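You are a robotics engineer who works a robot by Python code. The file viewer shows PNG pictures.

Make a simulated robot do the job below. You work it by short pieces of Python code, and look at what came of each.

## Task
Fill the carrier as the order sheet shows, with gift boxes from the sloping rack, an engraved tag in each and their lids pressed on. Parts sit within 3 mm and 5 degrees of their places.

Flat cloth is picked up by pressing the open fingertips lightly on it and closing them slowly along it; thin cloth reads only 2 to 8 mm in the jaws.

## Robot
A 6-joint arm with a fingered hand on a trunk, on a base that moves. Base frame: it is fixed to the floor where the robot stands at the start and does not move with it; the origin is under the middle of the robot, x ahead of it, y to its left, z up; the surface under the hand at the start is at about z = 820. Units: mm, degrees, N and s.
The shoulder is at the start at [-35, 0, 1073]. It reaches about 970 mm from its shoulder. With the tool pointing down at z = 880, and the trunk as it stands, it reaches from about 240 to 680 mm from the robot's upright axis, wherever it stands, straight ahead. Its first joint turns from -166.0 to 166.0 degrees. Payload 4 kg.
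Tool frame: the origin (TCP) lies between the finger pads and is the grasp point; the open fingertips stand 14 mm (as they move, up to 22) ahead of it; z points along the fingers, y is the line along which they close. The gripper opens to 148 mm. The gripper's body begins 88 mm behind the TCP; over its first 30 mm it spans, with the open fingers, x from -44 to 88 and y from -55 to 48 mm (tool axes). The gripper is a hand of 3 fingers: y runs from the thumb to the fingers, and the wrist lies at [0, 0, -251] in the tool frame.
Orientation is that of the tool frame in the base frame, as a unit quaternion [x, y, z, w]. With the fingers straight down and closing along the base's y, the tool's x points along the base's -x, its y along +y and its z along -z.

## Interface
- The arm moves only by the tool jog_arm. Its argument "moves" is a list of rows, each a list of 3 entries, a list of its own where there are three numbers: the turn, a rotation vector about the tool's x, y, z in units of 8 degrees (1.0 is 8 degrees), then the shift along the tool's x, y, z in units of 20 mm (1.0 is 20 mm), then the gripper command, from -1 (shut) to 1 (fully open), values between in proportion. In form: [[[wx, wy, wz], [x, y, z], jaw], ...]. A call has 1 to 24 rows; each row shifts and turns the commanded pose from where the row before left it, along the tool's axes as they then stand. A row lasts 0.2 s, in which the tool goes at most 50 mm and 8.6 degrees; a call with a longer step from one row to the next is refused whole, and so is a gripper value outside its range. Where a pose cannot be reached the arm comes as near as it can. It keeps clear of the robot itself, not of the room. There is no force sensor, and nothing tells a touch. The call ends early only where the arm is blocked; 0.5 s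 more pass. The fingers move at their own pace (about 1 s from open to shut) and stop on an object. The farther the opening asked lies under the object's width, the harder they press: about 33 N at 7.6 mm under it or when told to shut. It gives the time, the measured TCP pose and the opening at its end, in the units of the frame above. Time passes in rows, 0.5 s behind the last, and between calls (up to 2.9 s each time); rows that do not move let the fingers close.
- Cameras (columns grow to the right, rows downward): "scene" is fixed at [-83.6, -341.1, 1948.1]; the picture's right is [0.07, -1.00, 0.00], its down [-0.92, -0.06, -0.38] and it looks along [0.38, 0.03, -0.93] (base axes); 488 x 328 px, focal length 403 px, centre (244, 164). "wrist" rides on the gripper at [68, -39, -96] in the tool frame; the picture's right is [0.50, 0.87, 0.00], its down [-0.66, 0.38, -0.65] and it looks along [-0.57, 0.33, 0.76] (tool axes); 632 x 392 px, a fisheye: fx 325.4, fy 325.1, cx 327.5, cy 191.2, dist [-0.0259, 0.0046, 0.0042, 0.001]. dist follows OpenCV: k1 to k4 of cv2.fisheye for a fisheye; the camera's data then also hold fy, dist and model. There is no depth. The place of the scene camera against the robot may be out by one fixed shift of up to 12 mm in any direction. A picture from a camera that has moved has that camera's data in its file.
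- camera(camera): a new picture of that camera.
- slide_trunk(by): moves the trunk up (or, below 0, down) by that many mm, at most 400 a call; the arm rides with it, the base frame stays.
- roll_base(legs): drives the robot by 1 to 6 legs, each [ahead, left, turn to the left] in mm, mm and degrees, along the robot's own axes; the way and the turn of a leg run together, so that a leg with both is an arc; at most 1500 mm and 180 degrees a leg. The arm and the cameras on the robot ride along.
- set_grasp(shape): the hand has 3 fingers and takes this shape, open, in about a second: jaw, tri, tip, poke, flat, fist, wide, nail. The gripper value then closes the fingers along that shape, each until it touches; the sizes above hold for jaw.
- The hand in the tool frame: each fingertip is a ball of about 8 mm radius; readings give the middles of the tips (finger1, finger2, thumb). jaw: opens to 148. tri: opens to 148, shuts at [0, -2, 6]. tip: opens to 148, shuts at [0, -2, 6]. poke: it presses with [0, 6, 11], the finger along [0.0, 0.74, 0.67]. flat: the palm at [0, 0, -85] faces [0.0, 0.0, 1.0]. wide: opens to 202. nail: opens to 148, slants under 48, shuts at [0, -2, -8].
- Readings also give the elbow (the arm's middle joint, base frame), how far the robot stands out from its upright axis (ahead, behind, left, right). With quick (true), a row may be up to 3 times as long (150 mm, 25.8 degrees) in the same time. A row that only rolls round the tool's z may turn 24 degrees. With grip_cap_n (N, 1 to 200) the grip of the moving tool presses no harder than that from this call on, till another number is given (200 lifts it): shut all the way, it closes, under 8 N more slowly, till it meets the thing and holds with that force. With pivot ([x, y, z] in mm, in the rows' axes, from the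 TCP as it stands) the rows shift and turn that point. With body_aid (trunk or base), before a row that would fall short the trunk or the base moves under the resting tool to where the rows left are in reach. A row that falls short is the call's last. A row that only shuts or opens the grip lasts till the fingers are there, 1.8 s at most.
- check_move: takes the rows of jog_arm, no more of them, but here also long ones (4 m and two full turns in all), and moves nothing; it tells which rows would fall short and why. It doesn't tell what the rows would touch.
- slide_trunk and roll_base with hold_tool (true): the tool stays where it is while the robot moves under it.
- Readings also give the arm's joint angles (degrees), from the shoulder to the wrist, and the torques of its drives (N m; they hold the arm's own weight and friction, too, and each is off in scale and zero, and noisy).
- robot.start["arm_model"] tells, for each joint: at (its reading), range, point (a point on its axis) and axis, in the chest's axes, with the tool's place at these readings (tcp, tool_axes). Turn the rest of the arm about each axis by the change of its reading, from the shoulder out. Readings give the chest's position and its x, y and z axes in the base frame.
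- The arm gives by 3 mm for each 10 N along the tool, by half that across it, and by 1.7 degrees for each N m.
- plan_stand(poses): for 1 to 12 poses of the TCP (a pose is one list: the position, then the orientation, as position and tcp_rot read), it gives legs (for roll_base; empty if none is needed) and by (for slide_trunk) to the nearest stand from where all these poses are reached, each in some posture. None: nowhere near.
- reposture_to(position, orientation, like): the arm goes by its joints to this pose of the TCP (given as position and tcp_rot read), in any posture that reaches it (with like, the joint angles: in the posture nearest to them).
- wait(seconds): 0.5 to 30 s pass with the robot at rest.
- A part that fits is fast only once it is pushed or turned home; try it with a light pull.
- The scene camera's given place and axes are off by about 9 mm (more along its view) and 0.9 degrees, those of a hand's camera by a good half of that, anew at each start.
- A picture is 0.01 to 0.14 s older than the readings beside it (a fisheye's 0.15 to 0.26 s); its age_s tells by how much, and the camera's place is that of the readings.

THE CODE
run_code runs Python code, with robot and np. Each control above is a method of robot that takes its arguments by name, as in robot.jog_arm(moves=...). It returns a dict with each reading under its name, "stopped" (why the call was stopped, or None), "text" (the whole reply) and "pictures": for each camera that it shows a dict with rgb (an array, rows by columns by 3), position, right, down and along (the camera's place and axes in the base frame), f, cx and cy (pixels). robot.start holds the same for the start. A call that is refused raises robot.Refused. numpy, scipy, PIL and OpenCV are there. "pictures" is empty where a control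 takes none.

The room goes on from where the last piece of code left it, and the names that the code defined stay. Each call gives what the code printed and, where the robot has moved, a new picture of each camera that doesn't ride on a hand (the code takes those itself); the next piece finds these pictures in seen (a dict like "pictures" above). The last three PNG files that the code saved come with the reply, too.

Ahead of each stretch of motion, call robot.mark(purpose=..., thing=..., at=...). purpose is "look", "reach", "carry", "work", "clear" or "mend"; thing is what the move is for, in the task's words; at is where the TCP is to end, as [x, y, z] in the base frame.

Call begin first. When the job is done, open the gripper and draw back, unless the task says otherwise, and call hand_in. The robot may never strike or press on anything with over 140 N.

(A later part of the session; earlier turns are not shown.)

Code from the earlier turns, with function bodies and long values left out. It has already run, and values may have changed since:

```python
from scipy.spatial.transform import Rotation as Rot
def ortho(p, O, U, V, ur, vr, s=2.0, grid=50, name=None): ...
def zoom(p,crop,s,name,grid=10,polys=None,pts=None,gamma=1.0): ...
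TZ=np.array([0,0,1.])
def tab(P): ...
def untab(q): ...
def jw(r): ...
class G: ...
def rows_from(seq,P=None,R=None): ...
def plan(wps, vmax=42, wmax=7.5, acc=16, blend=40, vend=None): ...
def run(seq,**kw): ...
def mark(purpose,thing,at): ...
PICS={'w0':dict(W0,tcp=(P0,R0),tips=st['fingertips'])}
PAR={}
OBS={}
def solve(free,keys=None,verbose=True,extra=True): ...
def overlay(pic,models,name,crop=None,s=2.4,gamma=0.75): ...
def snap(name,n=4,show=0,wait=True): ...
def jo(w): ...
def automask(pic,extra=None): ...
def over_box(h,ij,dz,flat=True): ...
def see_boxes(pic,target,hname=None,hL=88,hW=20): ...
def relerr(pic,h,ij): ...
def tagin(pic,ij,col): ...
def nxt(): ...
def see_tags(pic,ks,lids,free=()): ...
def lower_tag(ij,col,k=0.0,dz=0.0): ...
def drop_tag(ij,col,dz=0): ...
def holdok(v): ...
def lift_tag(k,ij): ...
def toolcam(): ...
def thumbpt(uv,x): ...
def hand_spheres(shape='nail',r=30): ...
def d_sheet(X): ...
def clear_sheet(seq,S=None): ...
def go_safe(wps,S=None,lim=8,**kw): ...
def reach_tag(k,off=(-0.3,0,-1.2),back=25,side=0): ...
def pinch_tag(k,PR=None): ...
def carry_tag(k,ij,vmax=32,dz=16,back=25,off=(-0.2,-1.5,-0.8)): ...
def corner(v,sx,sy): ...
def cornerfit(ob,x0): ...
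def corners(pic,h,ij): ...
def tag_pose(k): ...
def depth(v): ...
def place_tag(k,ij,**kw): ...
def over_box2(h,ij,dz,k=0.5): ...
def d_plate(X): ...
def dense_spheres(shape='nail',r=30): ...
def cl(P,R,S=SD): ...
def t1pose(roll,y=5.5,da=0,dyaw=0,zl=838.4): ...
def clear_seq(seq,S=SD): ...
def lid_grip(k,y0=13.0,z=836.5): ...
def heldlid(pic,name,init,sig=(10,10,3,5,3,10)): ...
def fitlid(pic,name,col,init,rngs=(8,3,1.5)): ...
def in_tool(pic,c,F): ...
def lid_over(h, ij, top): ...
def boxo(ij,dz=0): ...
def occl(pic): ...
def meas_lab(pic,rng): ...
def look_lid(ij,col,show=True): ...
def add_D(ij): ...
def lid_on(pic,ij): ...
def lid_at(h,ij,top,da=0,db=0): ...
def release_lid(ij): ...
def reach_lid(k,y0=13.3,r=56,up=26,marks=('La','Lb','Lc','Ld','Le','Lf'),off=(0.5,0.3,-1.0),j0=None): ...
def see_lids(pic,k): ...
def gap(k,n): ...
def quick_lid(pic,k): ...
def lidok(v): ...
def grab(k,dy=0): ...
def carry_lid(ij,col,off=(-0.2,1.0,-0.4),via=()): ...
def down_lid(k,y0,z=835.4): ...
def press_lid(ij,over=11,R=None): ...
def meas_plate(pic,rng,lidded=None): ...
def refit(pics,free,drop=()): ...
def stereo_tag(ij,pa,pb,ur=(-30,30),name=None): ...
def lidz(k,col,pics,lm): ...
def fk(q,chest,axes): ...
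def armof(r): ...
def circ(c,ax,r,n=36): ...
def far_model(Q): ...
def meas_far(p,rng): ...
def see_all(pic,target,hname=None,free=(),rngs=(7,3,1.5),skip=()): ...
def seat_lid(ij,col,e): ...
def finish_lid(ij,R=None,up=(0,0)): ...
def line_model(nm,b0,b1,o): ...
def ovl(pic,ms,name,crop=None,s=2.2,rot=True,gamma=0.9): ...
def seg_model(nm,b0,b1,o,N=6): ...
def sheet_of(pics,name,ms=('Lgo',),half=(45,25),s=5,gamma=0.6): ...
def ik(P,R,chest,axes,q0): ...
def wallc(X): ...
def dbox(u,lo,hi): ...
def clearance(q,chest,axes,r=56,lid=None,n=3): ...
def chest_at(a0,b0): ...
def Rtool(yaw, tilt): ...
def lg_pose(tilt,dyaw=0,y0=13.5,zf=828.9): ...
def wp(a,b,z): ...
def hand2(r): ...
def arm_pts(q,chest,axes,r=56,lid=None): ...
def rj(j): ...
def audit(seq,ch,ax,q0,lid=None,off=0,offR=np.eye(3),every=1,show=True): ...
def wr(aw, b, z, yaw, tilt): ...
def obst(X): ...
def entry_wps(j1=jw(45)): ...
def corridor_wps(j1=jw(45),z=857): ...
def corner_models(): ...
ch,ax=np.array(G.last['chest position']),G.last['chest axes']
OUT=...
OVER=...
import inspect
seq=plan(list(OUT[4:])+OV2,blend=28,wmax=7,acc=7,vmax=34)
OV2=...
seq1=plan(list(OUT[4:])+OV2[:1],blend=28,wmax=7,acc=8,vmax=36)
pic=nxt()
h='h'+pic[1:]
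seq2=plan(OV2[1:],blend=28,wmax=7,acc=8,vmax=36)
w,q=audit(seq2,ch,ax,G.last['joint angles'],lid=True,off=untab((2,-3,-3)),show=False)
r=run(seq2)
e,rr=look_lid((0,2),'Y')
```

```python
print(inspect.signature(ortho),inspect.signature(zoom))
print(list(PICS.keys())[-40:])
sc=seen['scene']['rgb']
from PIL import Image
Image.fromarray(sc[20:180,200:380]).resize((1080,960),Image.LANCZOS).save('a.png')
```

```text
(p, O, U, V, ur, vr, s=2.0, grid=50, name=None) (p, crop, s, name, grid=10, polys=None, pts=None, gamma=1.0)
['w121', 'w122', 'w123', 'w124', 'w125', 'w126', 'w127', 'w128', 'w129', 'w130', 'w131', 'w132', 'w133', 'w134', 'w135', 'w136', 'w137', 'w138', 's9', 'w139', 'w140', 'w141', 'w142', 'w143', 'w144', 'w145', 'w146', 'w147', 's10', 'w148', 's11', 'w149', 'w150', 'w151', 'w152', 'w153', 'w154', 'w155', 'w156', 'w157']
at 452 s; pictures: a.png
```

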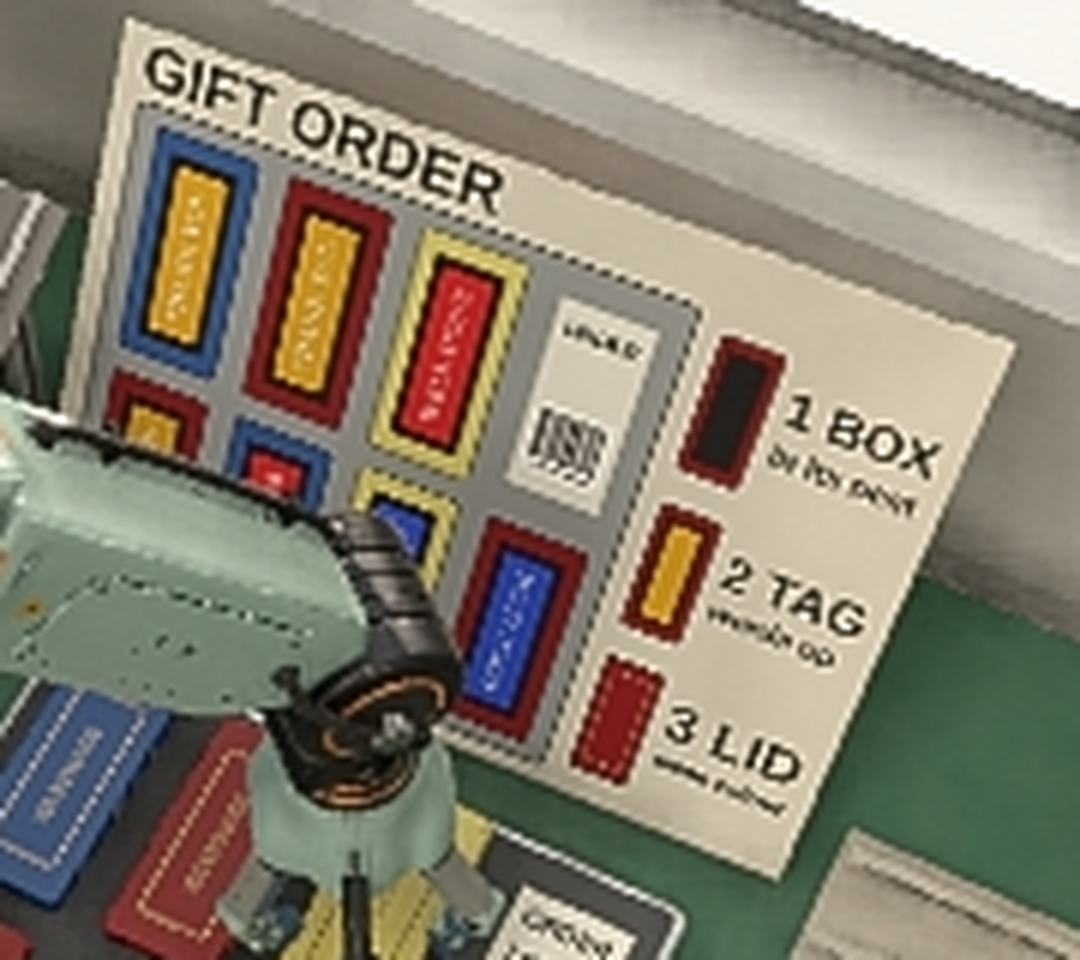

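```python
keys=[k for k in PICS if k.startswith('w') and k[1:].isdigit() and 95<=int(k[1:])<=150]
print(keys)
from PIL import ImageDraw
ims=[]
sel=keys[::3]
Wd=421;Hh=261
sheet=Image.new('RGB',(Wd*4,Hh*((len(sel)+3)//4)))
for n,k in enumerate(sel):
    im=Image.fromarray(np.clip(PICS[k]['rgb'],0,255).astype(np.uint8)).resize((Wd,Hh),Image.LANCZOS); ImageDraw.Draw(im).text((4,4),k,fill=(255,0,255))
    sheet.paste(im,((n%4)*Wd,(n//4)*Hh))
sheet.save('a.png')
```

```text
['w95', 'w96', 'w97', 'w98', 'w99', 'w100', 'w101', 'w102', 'w103', 'w104', 'w105', 'w106', 'w107', 'w108', 'w109', 'w110', 'w111', 'w112', 'w113', 'w114', 'w115', 'w116', 'w117', 'w118', 'w119', 'w120', 'w121', 'w122', 'w123', 'w124', 'w125', 'w126', 'w127', 'w128', 'w129', 'w130', 'w131', 'w132', 'w133', 'w134', 'w135', 'w136', 'w137', 'w138', 'w139', 'w140', 'w141', 'w142', 'w143', 'w144', 'w145', 'w146', 'w147', 'w148', 'w149', 'w150']
at 452 s; pictures: a.png
```

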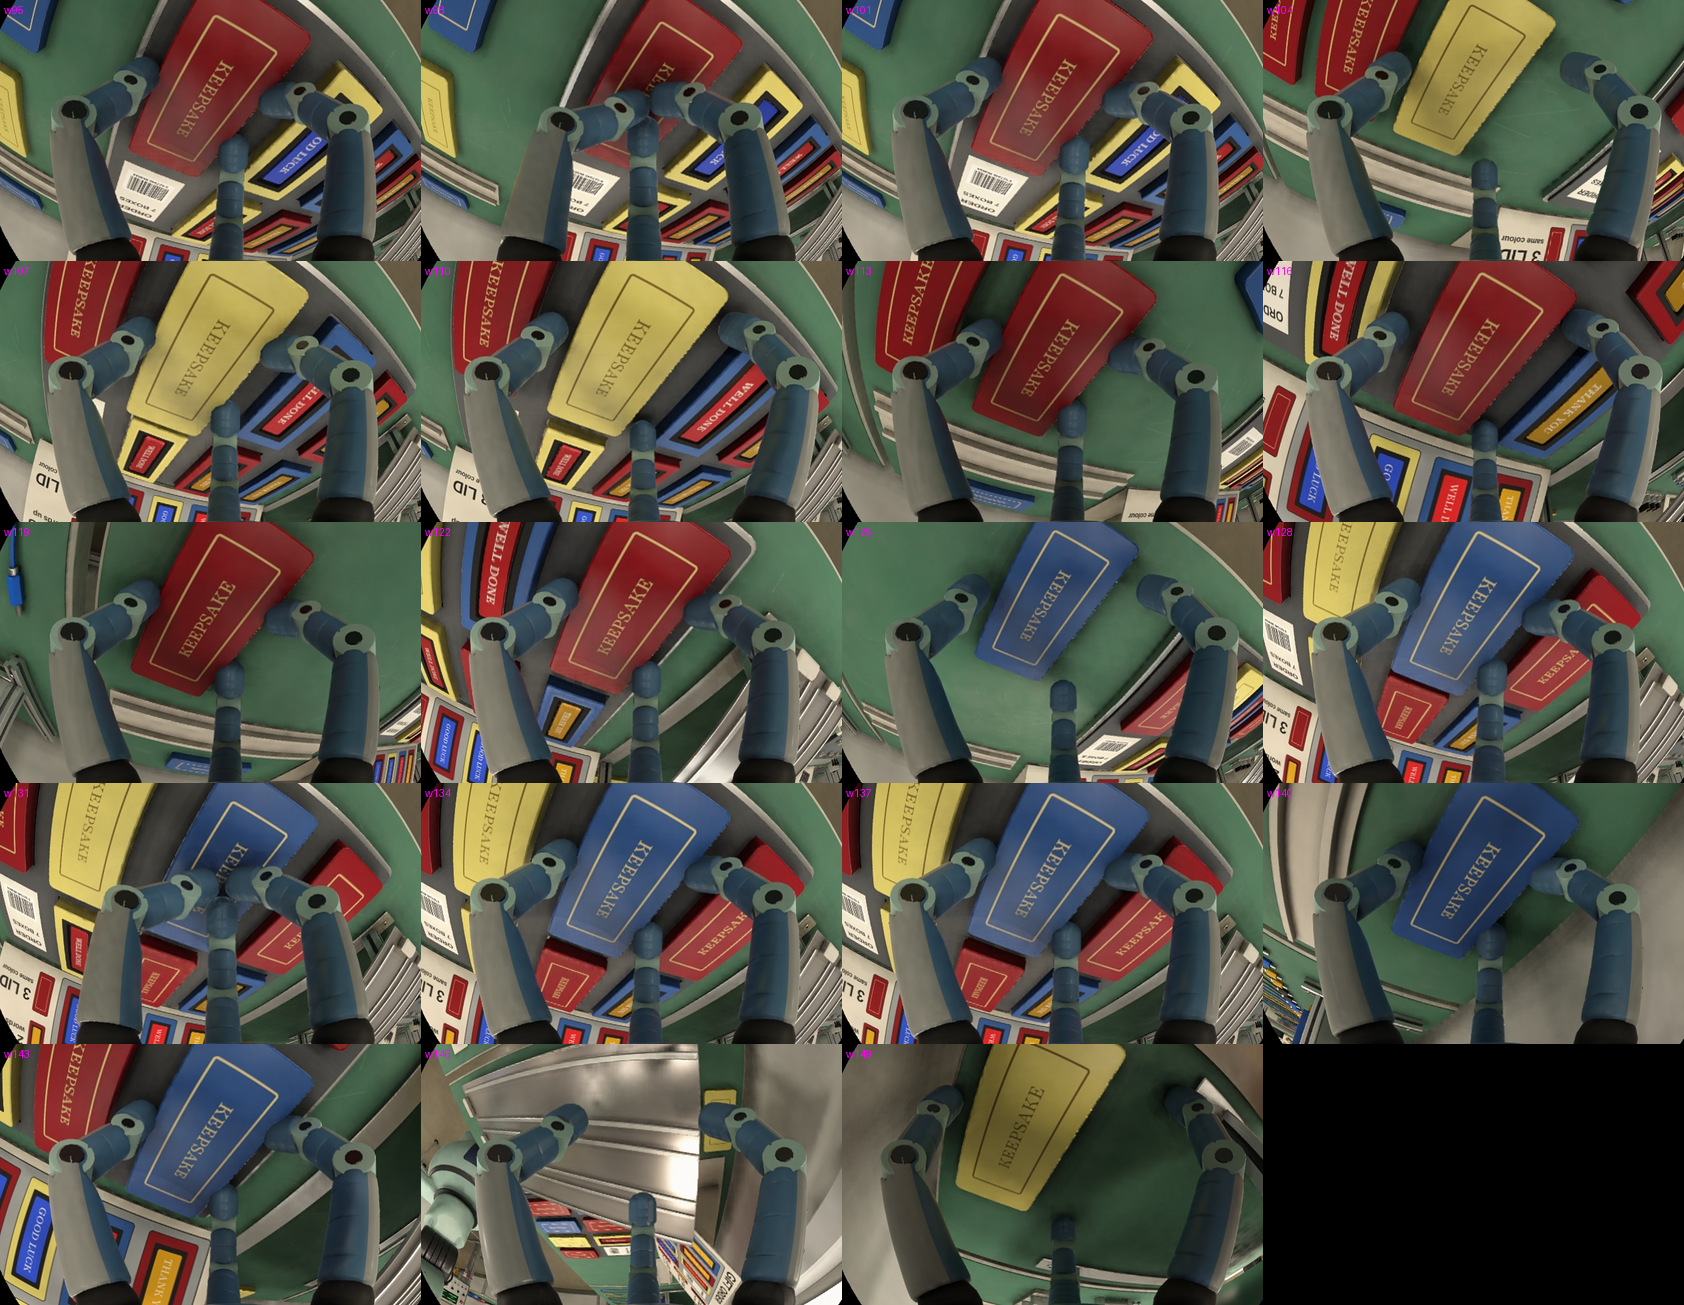

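```python
print(G.off, Rot.from_matrix(G.offR).as_rotvec(degrees=True))
ok=seat_lid((0,2),'Y',e); print(ok)
```

```text
[-0.6  -2.45 -1.07] [-0.    0.25 -0.04]
t 453.2  tab [ 464.45 -175.12  863.4 ] err [ 1.4  -3.28 -0.86] grip 70.9 [[30.2, 19.9, 4.8], [-30.2, 20.3, 5.7], [0.5, -49.2, 6.7]] tau [2.92, -16.63, -0.57, -4.16, -0.06, -0.16, -0.15]
h158 [  0.53 -13.78   5.37  -0.79   0.83  -0.41] +- [0.09 0.06 0.25 0.5  0.23 0.09]
n 181 median |e| 0.030734050000627934 outl 0.0
[('n', 30), ('r', 67), ('f', 20), ('l', 64)]
e [-1.4   0.38 -0.57 -0.07 -0.28 -0.4 ] {'D01g': (85, 0.09), 'D11g': (30, 0.05), 'D00g': (14, 0.1), 'lab': (69, 0.29), 'far': (14, 0.16)}
true-cmd [ 1.3  -3.13 -0.76] [-0.14  0.02 -0.22]  reading-cmd [ 1.31 -3.32 -0.86]
held in box [ 0.86 -0.63 13.22] [-0.02 -0.2  -0.19] tcp above 18.4
grip 70.9 [[30.2, 19.9, 4.8], [-30.2, 20.3, 5.7], [0.5, -49.2, 6.7]] tau [2.39, -16.98, -0.65, -4.37, -0.15, -0.08, -0.13]
t 455.2  tab [ 463.52 -174.22  852.9 ] err [ 1.33 -3.03  0.65] grip 70.9 [[30.2, 19.9, 4.8], [-30.2, 20.3, 5.7], [0.5, -49.2, 6.7]] tau [1.8, -16.11, -0.58, -4.04, -0.16, -0.02, -0.08]
h159 [  0.5  -13.8    5.11  -0.77   0.98  -0.4 ] +- [0.09 0.06 0.25 0.49 0.23 0.09]
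n 181 median |e| 0.03174243256579444 outl 0.0
[('n', 30), ('r', 67), ('f', 20), ('l', 64)]
e [-1.71  0.05 -1.4  -0.17 -0.15 -0.36] {'D01g': (89, 0.11), 'D11g': (28, 0.06), 'D00g': (9, 0.08), 'lab': (70, 0.25), 'far': (15, 0.38)}
true-cmd [ 1.67 -3.3   0.69] [-0.26 -0.19 -0.38]  reading-cmd [ 1.33 -3.03  0.75]
held in box [ 0.38 -0.18  2.94] [-0.14 -0.07 -0.17] tcp above 7.84
grip 70.9 [[30.2, 19.9, 4.8], [-30.2, 20.3, 5.7], [0.5, -49.2, 6.7]] tau [2.22, -16.5, -0.45, -3.69, -0.12, -0.03, -0.13]
True
at 456 s; pictures: scene, a.png
```

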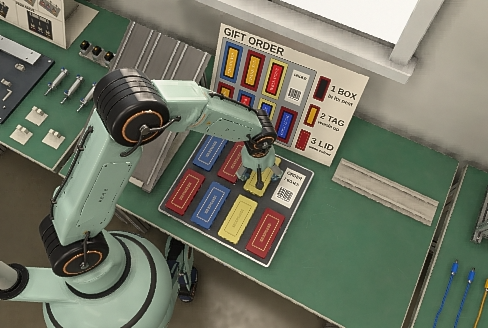

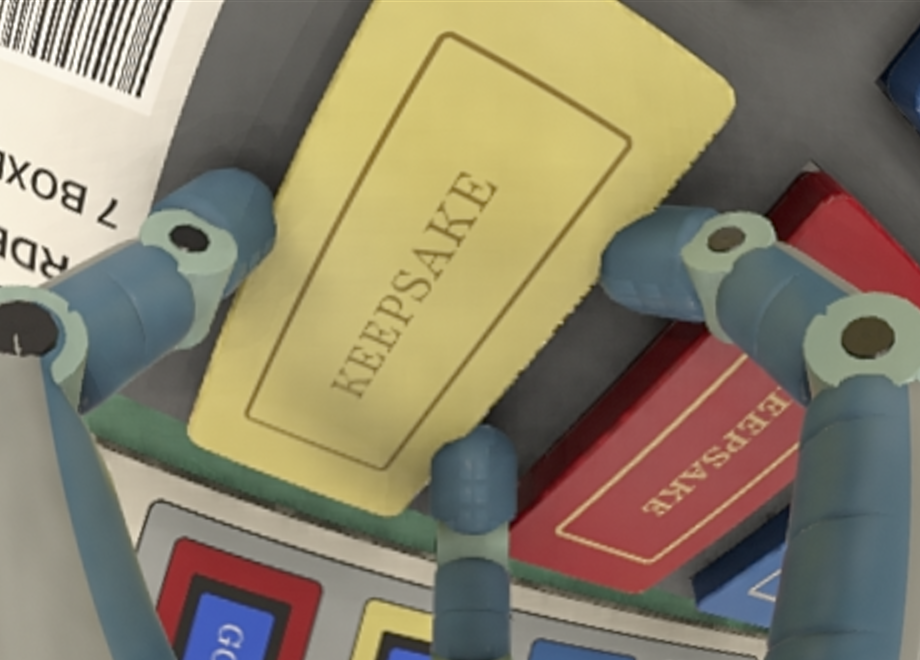

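```python
ok=finish_lid((0,2),up=(0.6,1.5)); print(ok)
```

```text
t 457.1  tab [ 462.71 -174.14  853.8 ] err [ 0.53 -2.94  0.05] grip 95.3 [[47.4, 27.9, 5.8], [-48.0, 28.0, 5.3], [0.4, -56.1, 6.8]] tau [2.38, -16.96, -0.57, -4.23, -0.11, -0.06, -0.14]
  t 457.6 95.3 [[47.8, 27.5, 6.3], [-48.0, 28.0, 5.3], [0.4, -56.1, 6.8]] dz 0.0
e [-1.64  0.02 -1.41 -0.19 -0.13 -0.34] {'D01g': (100, 0.13), 'D11g': (28, 0.03), 'D00g': (16, 0.09), 'lab': (62, 0.23), 'far': (15, 0.39)}
true-cmd [ 1.68 -3.15 -0.32] [-0.24 -0.18 -0.36]  reading-cmd [ 0.53 -2.94  0.05]
D02 [ 0.69 -0.79  3.17 -0.06 -0.01 -0.12] +- [0.09 0.06 0.25 0.49 0.22 0.09]
n 181 median |e| 0.027817873727282786 outl 0.0
t 460.9  tab [ 462.78 -186.32  860.8 ] err [ 1.18 -3.01  9.09] grip 15.1 [[11.2, 7.1, 4.9], [-11.3, 6.4, 4.4], [0.1, -12.8, 5.7]] tau [1.66, -5.17, -0.55, 1.18, -0.4, -0.26, -0.11]
give 9.1 tcp over lid 13.4
e [-0.2  -0.38 -1.18 -0.07 -0.08 -0.37] {'D01g': (47, 0.24), 'D11g': (29, 0.09), 'lab': (86, 0.22), 'far': (6, 0.11)}
true-cmd [ 2.56 -2.83  8.27] [-0.62 -0.11  0.07]  reading-cmd [ 1.18 -3.01  9.09]
D02 [ 1.1  -0.35  1.8  -0.07  0.08  0.03] +- [0.09 0.18 0.29 0.68 0.27 0.22]
n 79 median |e| 0.014656327809735338 outl 0.0
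True
at 461 s; pictures: scene, b.png
```

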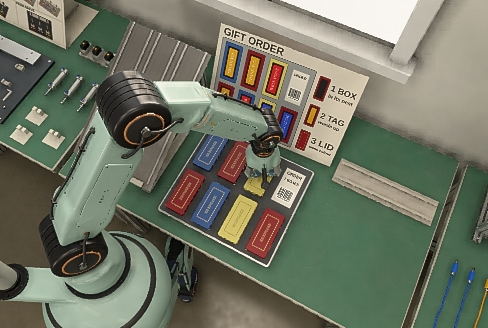

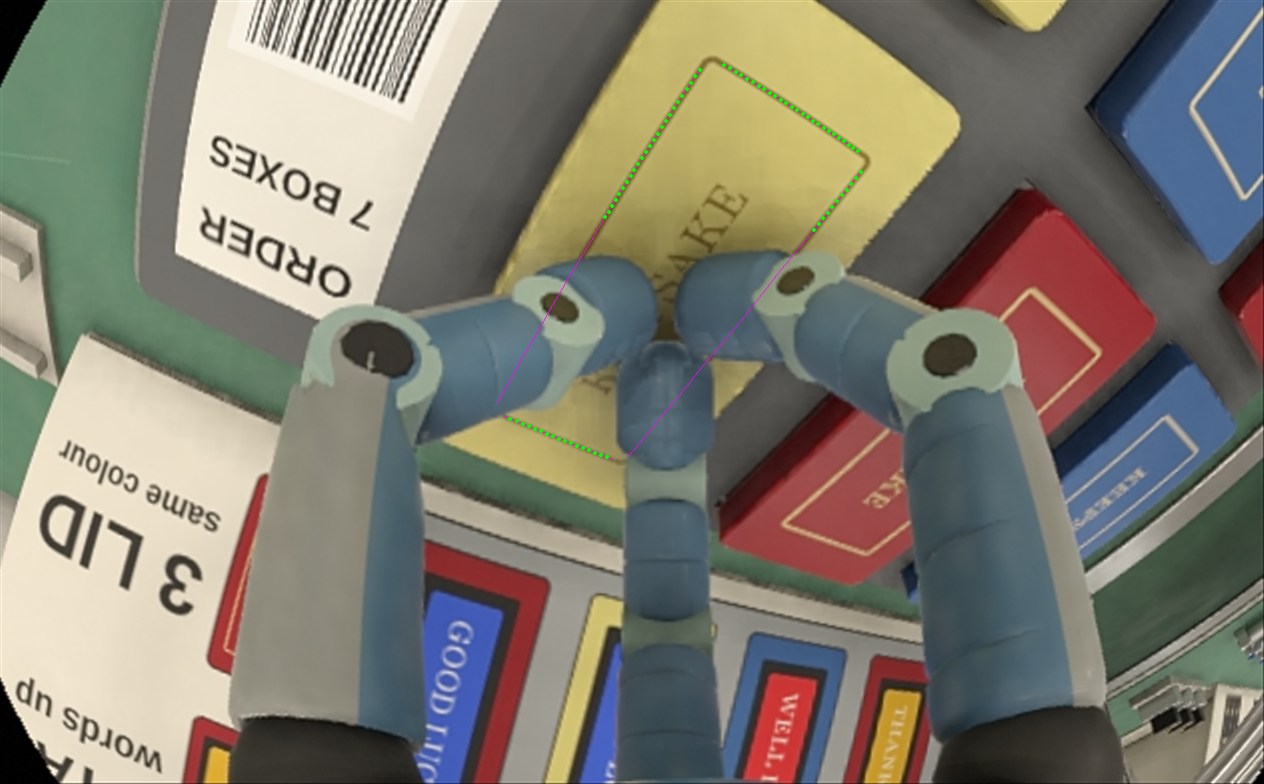

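```python
G.lidded.append((0,2)) if isinstance(G.lidded,list) else G.lidded.add((0,2))
P0=G.P.copy(); R0=G.R.copy()
Pend=untab([330,-130,1010])
wps=[(P0+TZ*22,R0,G.j,8),(P0+TZ*50,R0,jw(30),20),(untab([400,-160,975]),R0,0.6,30),(Pend,R0,1.0,30)]
seq=plan(wps,blend=25,wmax=7,acc=8,vmax=32)
w,q=audit(seq,ch,ax,G.last['joint angles'],lid=None,off=untab((2,-3,0)),show=True,every=3)
print(len(seq),w)
print(robot.check_move(moves=rows_from(seq))['text'][:400])
```

```text
0 [ 472 -174  858] q [  57   30  107   13   39 -133]  [(78.2, 'hand', 'sback'), (84.8, 'hand', 'sheet')]
3 [ 472 -174  885] q [  58   27  106   12   42 -132]  [(86.1, 'hand', 'sback'), (97.6, 'hand', 'sheet')]
6 [ 437 -162  943] q [  60   17  112   12   47 -133]  [(133.3, 'hand', 'sback'), (136.1, 'hand', 'sheet')]
9 [ 373 -138  993] q [  63    4  121   11   51 -136]  [(178.6, 'hand', 'rack'), (196.9, 'hand', 'sheet')]
12 [ 339 -125 1010] q [  66   -2  126   11   53 -138]  [(172.3, 'hand', 'rack'), (228.8, 'hand', 'sheet')]
13 78.2
every row is in reach
fingertips at the last pose, as now bent (base frame): [[244.0, -243.0, 1006.0], [264.0, -252.0, 1005.0], [246.0, -266.0, 1005.0]]
at 461 s; pictures: scene
```

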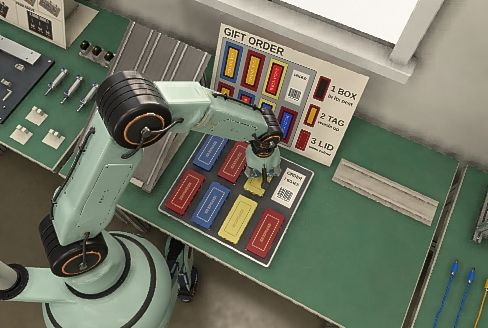

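```python
mark('clear','yellow lid',Pend)
r=run(seq)
pic=nxt(); snap(pic); G.pic=pic; print(pic)
zoom(PICS[pic],(0,0,632,392),2.0,'a.png',0,gamma=0.75)
```

```text
t 464.0  tab [ 332.33 -132.58 1011.1 ] err [ 2.33 -2.58  1.1 ] grip 145.5 [[71.0, 41.4, 5.1], [-70.9, 40.8, 4.9], [-0.2, -81.9, 6.3]] tau [1.04, -7.91, -0.64, -5.59, -0.23, 0.04, -0.09]
w162
at 464 s; pictures: scene, a.png
```

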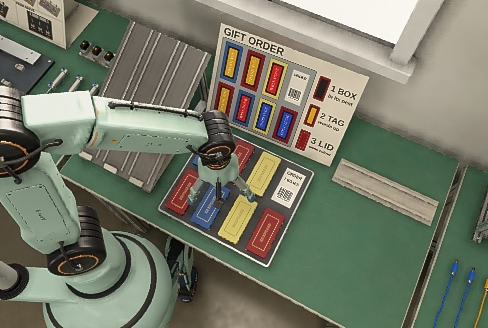

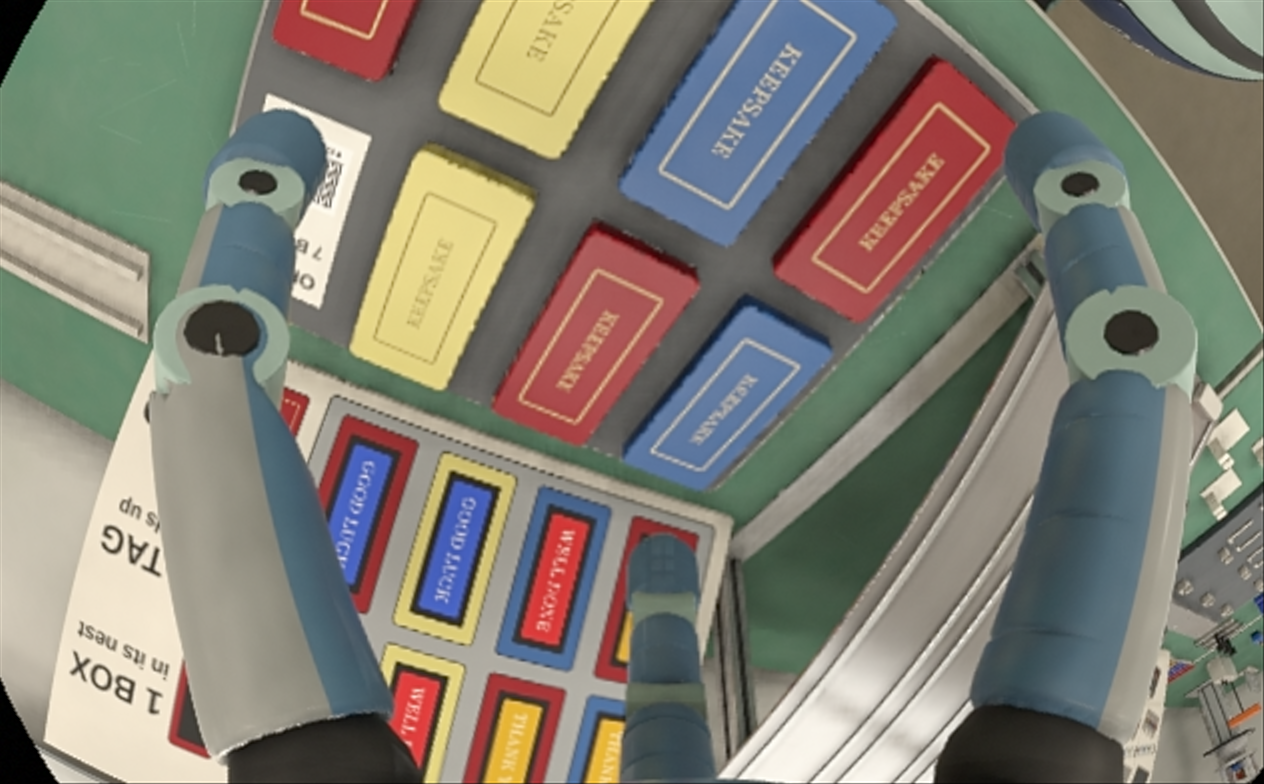

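```python
before={k:PAR[k].copy() for k in PAR if k[0]=='D' and len(k)==3}
see_all(pic,(0,2))
for k in before: print(k,before[k],'P',PAR['P'+k[1:]])
overlay(pic,G.ms,'a.png',None,2.0)
for k in before:
    if OBS.get((pic,k+'g')):
        solve([k],[(pic,k+'g')],extra=False,verbose=True); PAR[k]=before[k].copy()
```

```text
e [ 0.35 -1.04  0.03  0.2  -0.07 -0.27] {'D13g': (15, 0.38), 'D12g': (44, 0.09), 'D01g': (64, 0.16), 'D10g': (74, 0.06), 'D11g': (81, 0.04), 'D00g': (59, 0.12), 'D02g': (66, 0.21), 'lab': (36, 0.13), 'plate': (30, 0.12), 'far': (18, 0.31)}
true-cmd [ 2.76 -3.    1.12] [0.17 0.31 0.09]  reading-cmd [ 2.55 -2.59  1.1 ]
D13 [-0.43 -1.27  2.32  0.   -0.01 -0.33] P [ 0.47  1.14 -0.25]
D12 [-0.32 -0.69  2.2   0.07 -0.    0.15] P [ 0.42  0.41 -0.3 ]
D01 [ 1.21  1.26  2.46  0.01 -0.03  0.17] P [ 0.48 -0.17 -0.31]
D10 [0.11 0.22 2.27 0.01 0.03 0.02] P [ 1.28 -0.14 -0.21]
D11 [-1.14 -1.03  3.34  0.03  0.02  0.01] P [ 1.23  2.17 -0.26]
D00 [ 0.12 -0.41  2.32  0.    0.05 -0.42] P [ 0.14 -0.25  0.22]
D02 [ 1.1  -0.35  1.8  -0.07  0.08  0.03] P [ 0.51  0.4  -0.1 ]
D13 [ 0.04 -1.23  2.28 -0.01 -0.   -0.21] +- [0.17 0.28 0.3  0.2  0.1  0.35]
n 15 median |e| 0.057501716221819384 outl 0.0
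D12 [-0.25 -0.61  2.2   0.    0.    0.22] +- [0.16 0.14 0.29 0.2  0.1  0.25]
n 44 median |e| 0.056911025497738466 outl 0.0
D01 [1.02 1.47 2.24 0.   0.03 0.17] +- [0.22 0.13 0.27 0.19 0.09 0.2 ]
n 64 median |e| 0.029071304321647187 outl 0.0
D10 [-0.01  0.28  2.26  0.01  0.    0.05] +- [0.11 0.19 0.26 0.19 0.1  0.21]
n 74 median |e| 0.027320327086907237 outl 0.0
D11 [-0.99 -0.86  2.81  0.28  0.16  0.12] +- [0.14 0.26 0.86 0.99 1.18 0.37]
n 81 median |e| 0.011667972857150202 outl 0.0
D00 [ 0.83 -0.02  1.91  0.15  0.07 -0.33] +- [1.1  0.94 1.55 0.68 0.48 0.36]
n 59 median |e| 0.04177584163524653 outl 0.0
D02 [ 0.95 -0.58  1.67  0.16  0.04  0.05] +- [0.88 0.12 1.25 1.02 0.41 0.22]
n 66 median |e| 0.01484605791488082 outl 0.0
at 464 s; pictures: a.png
```

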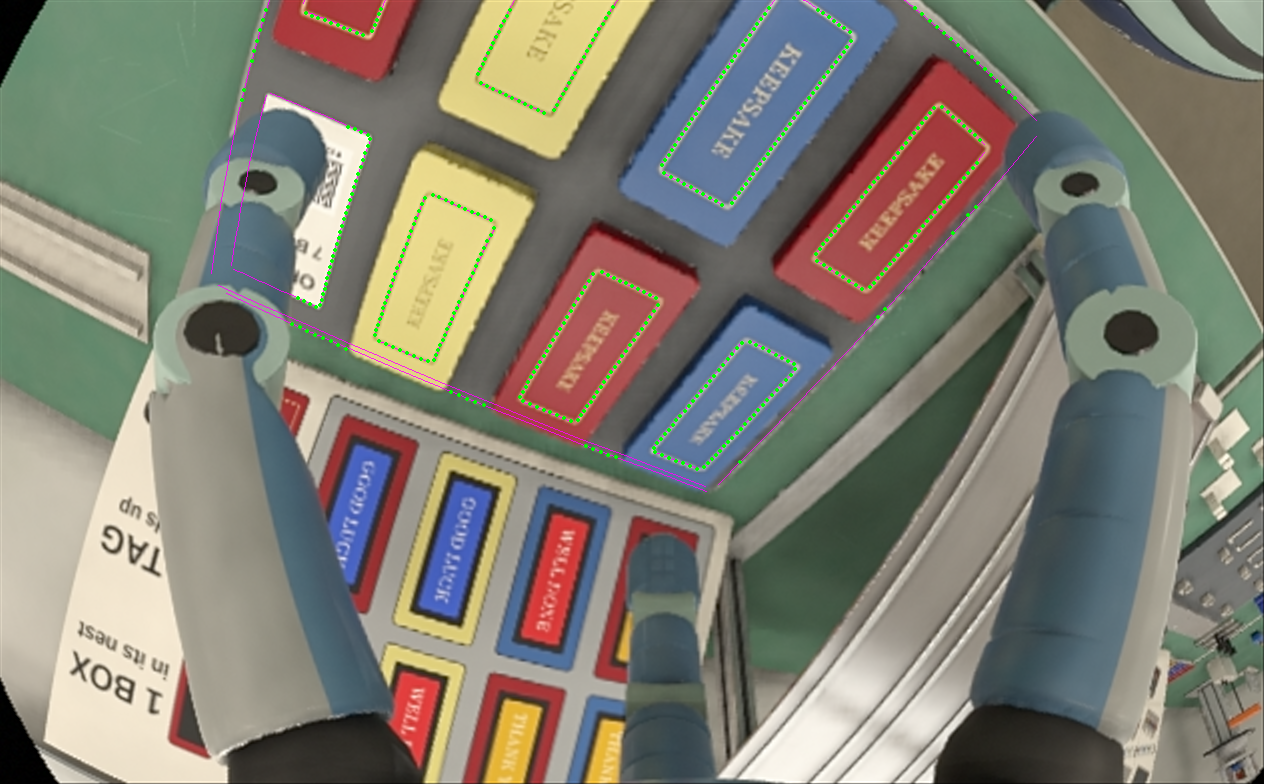

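Request:
hand_in()

```text
Handed in.
```

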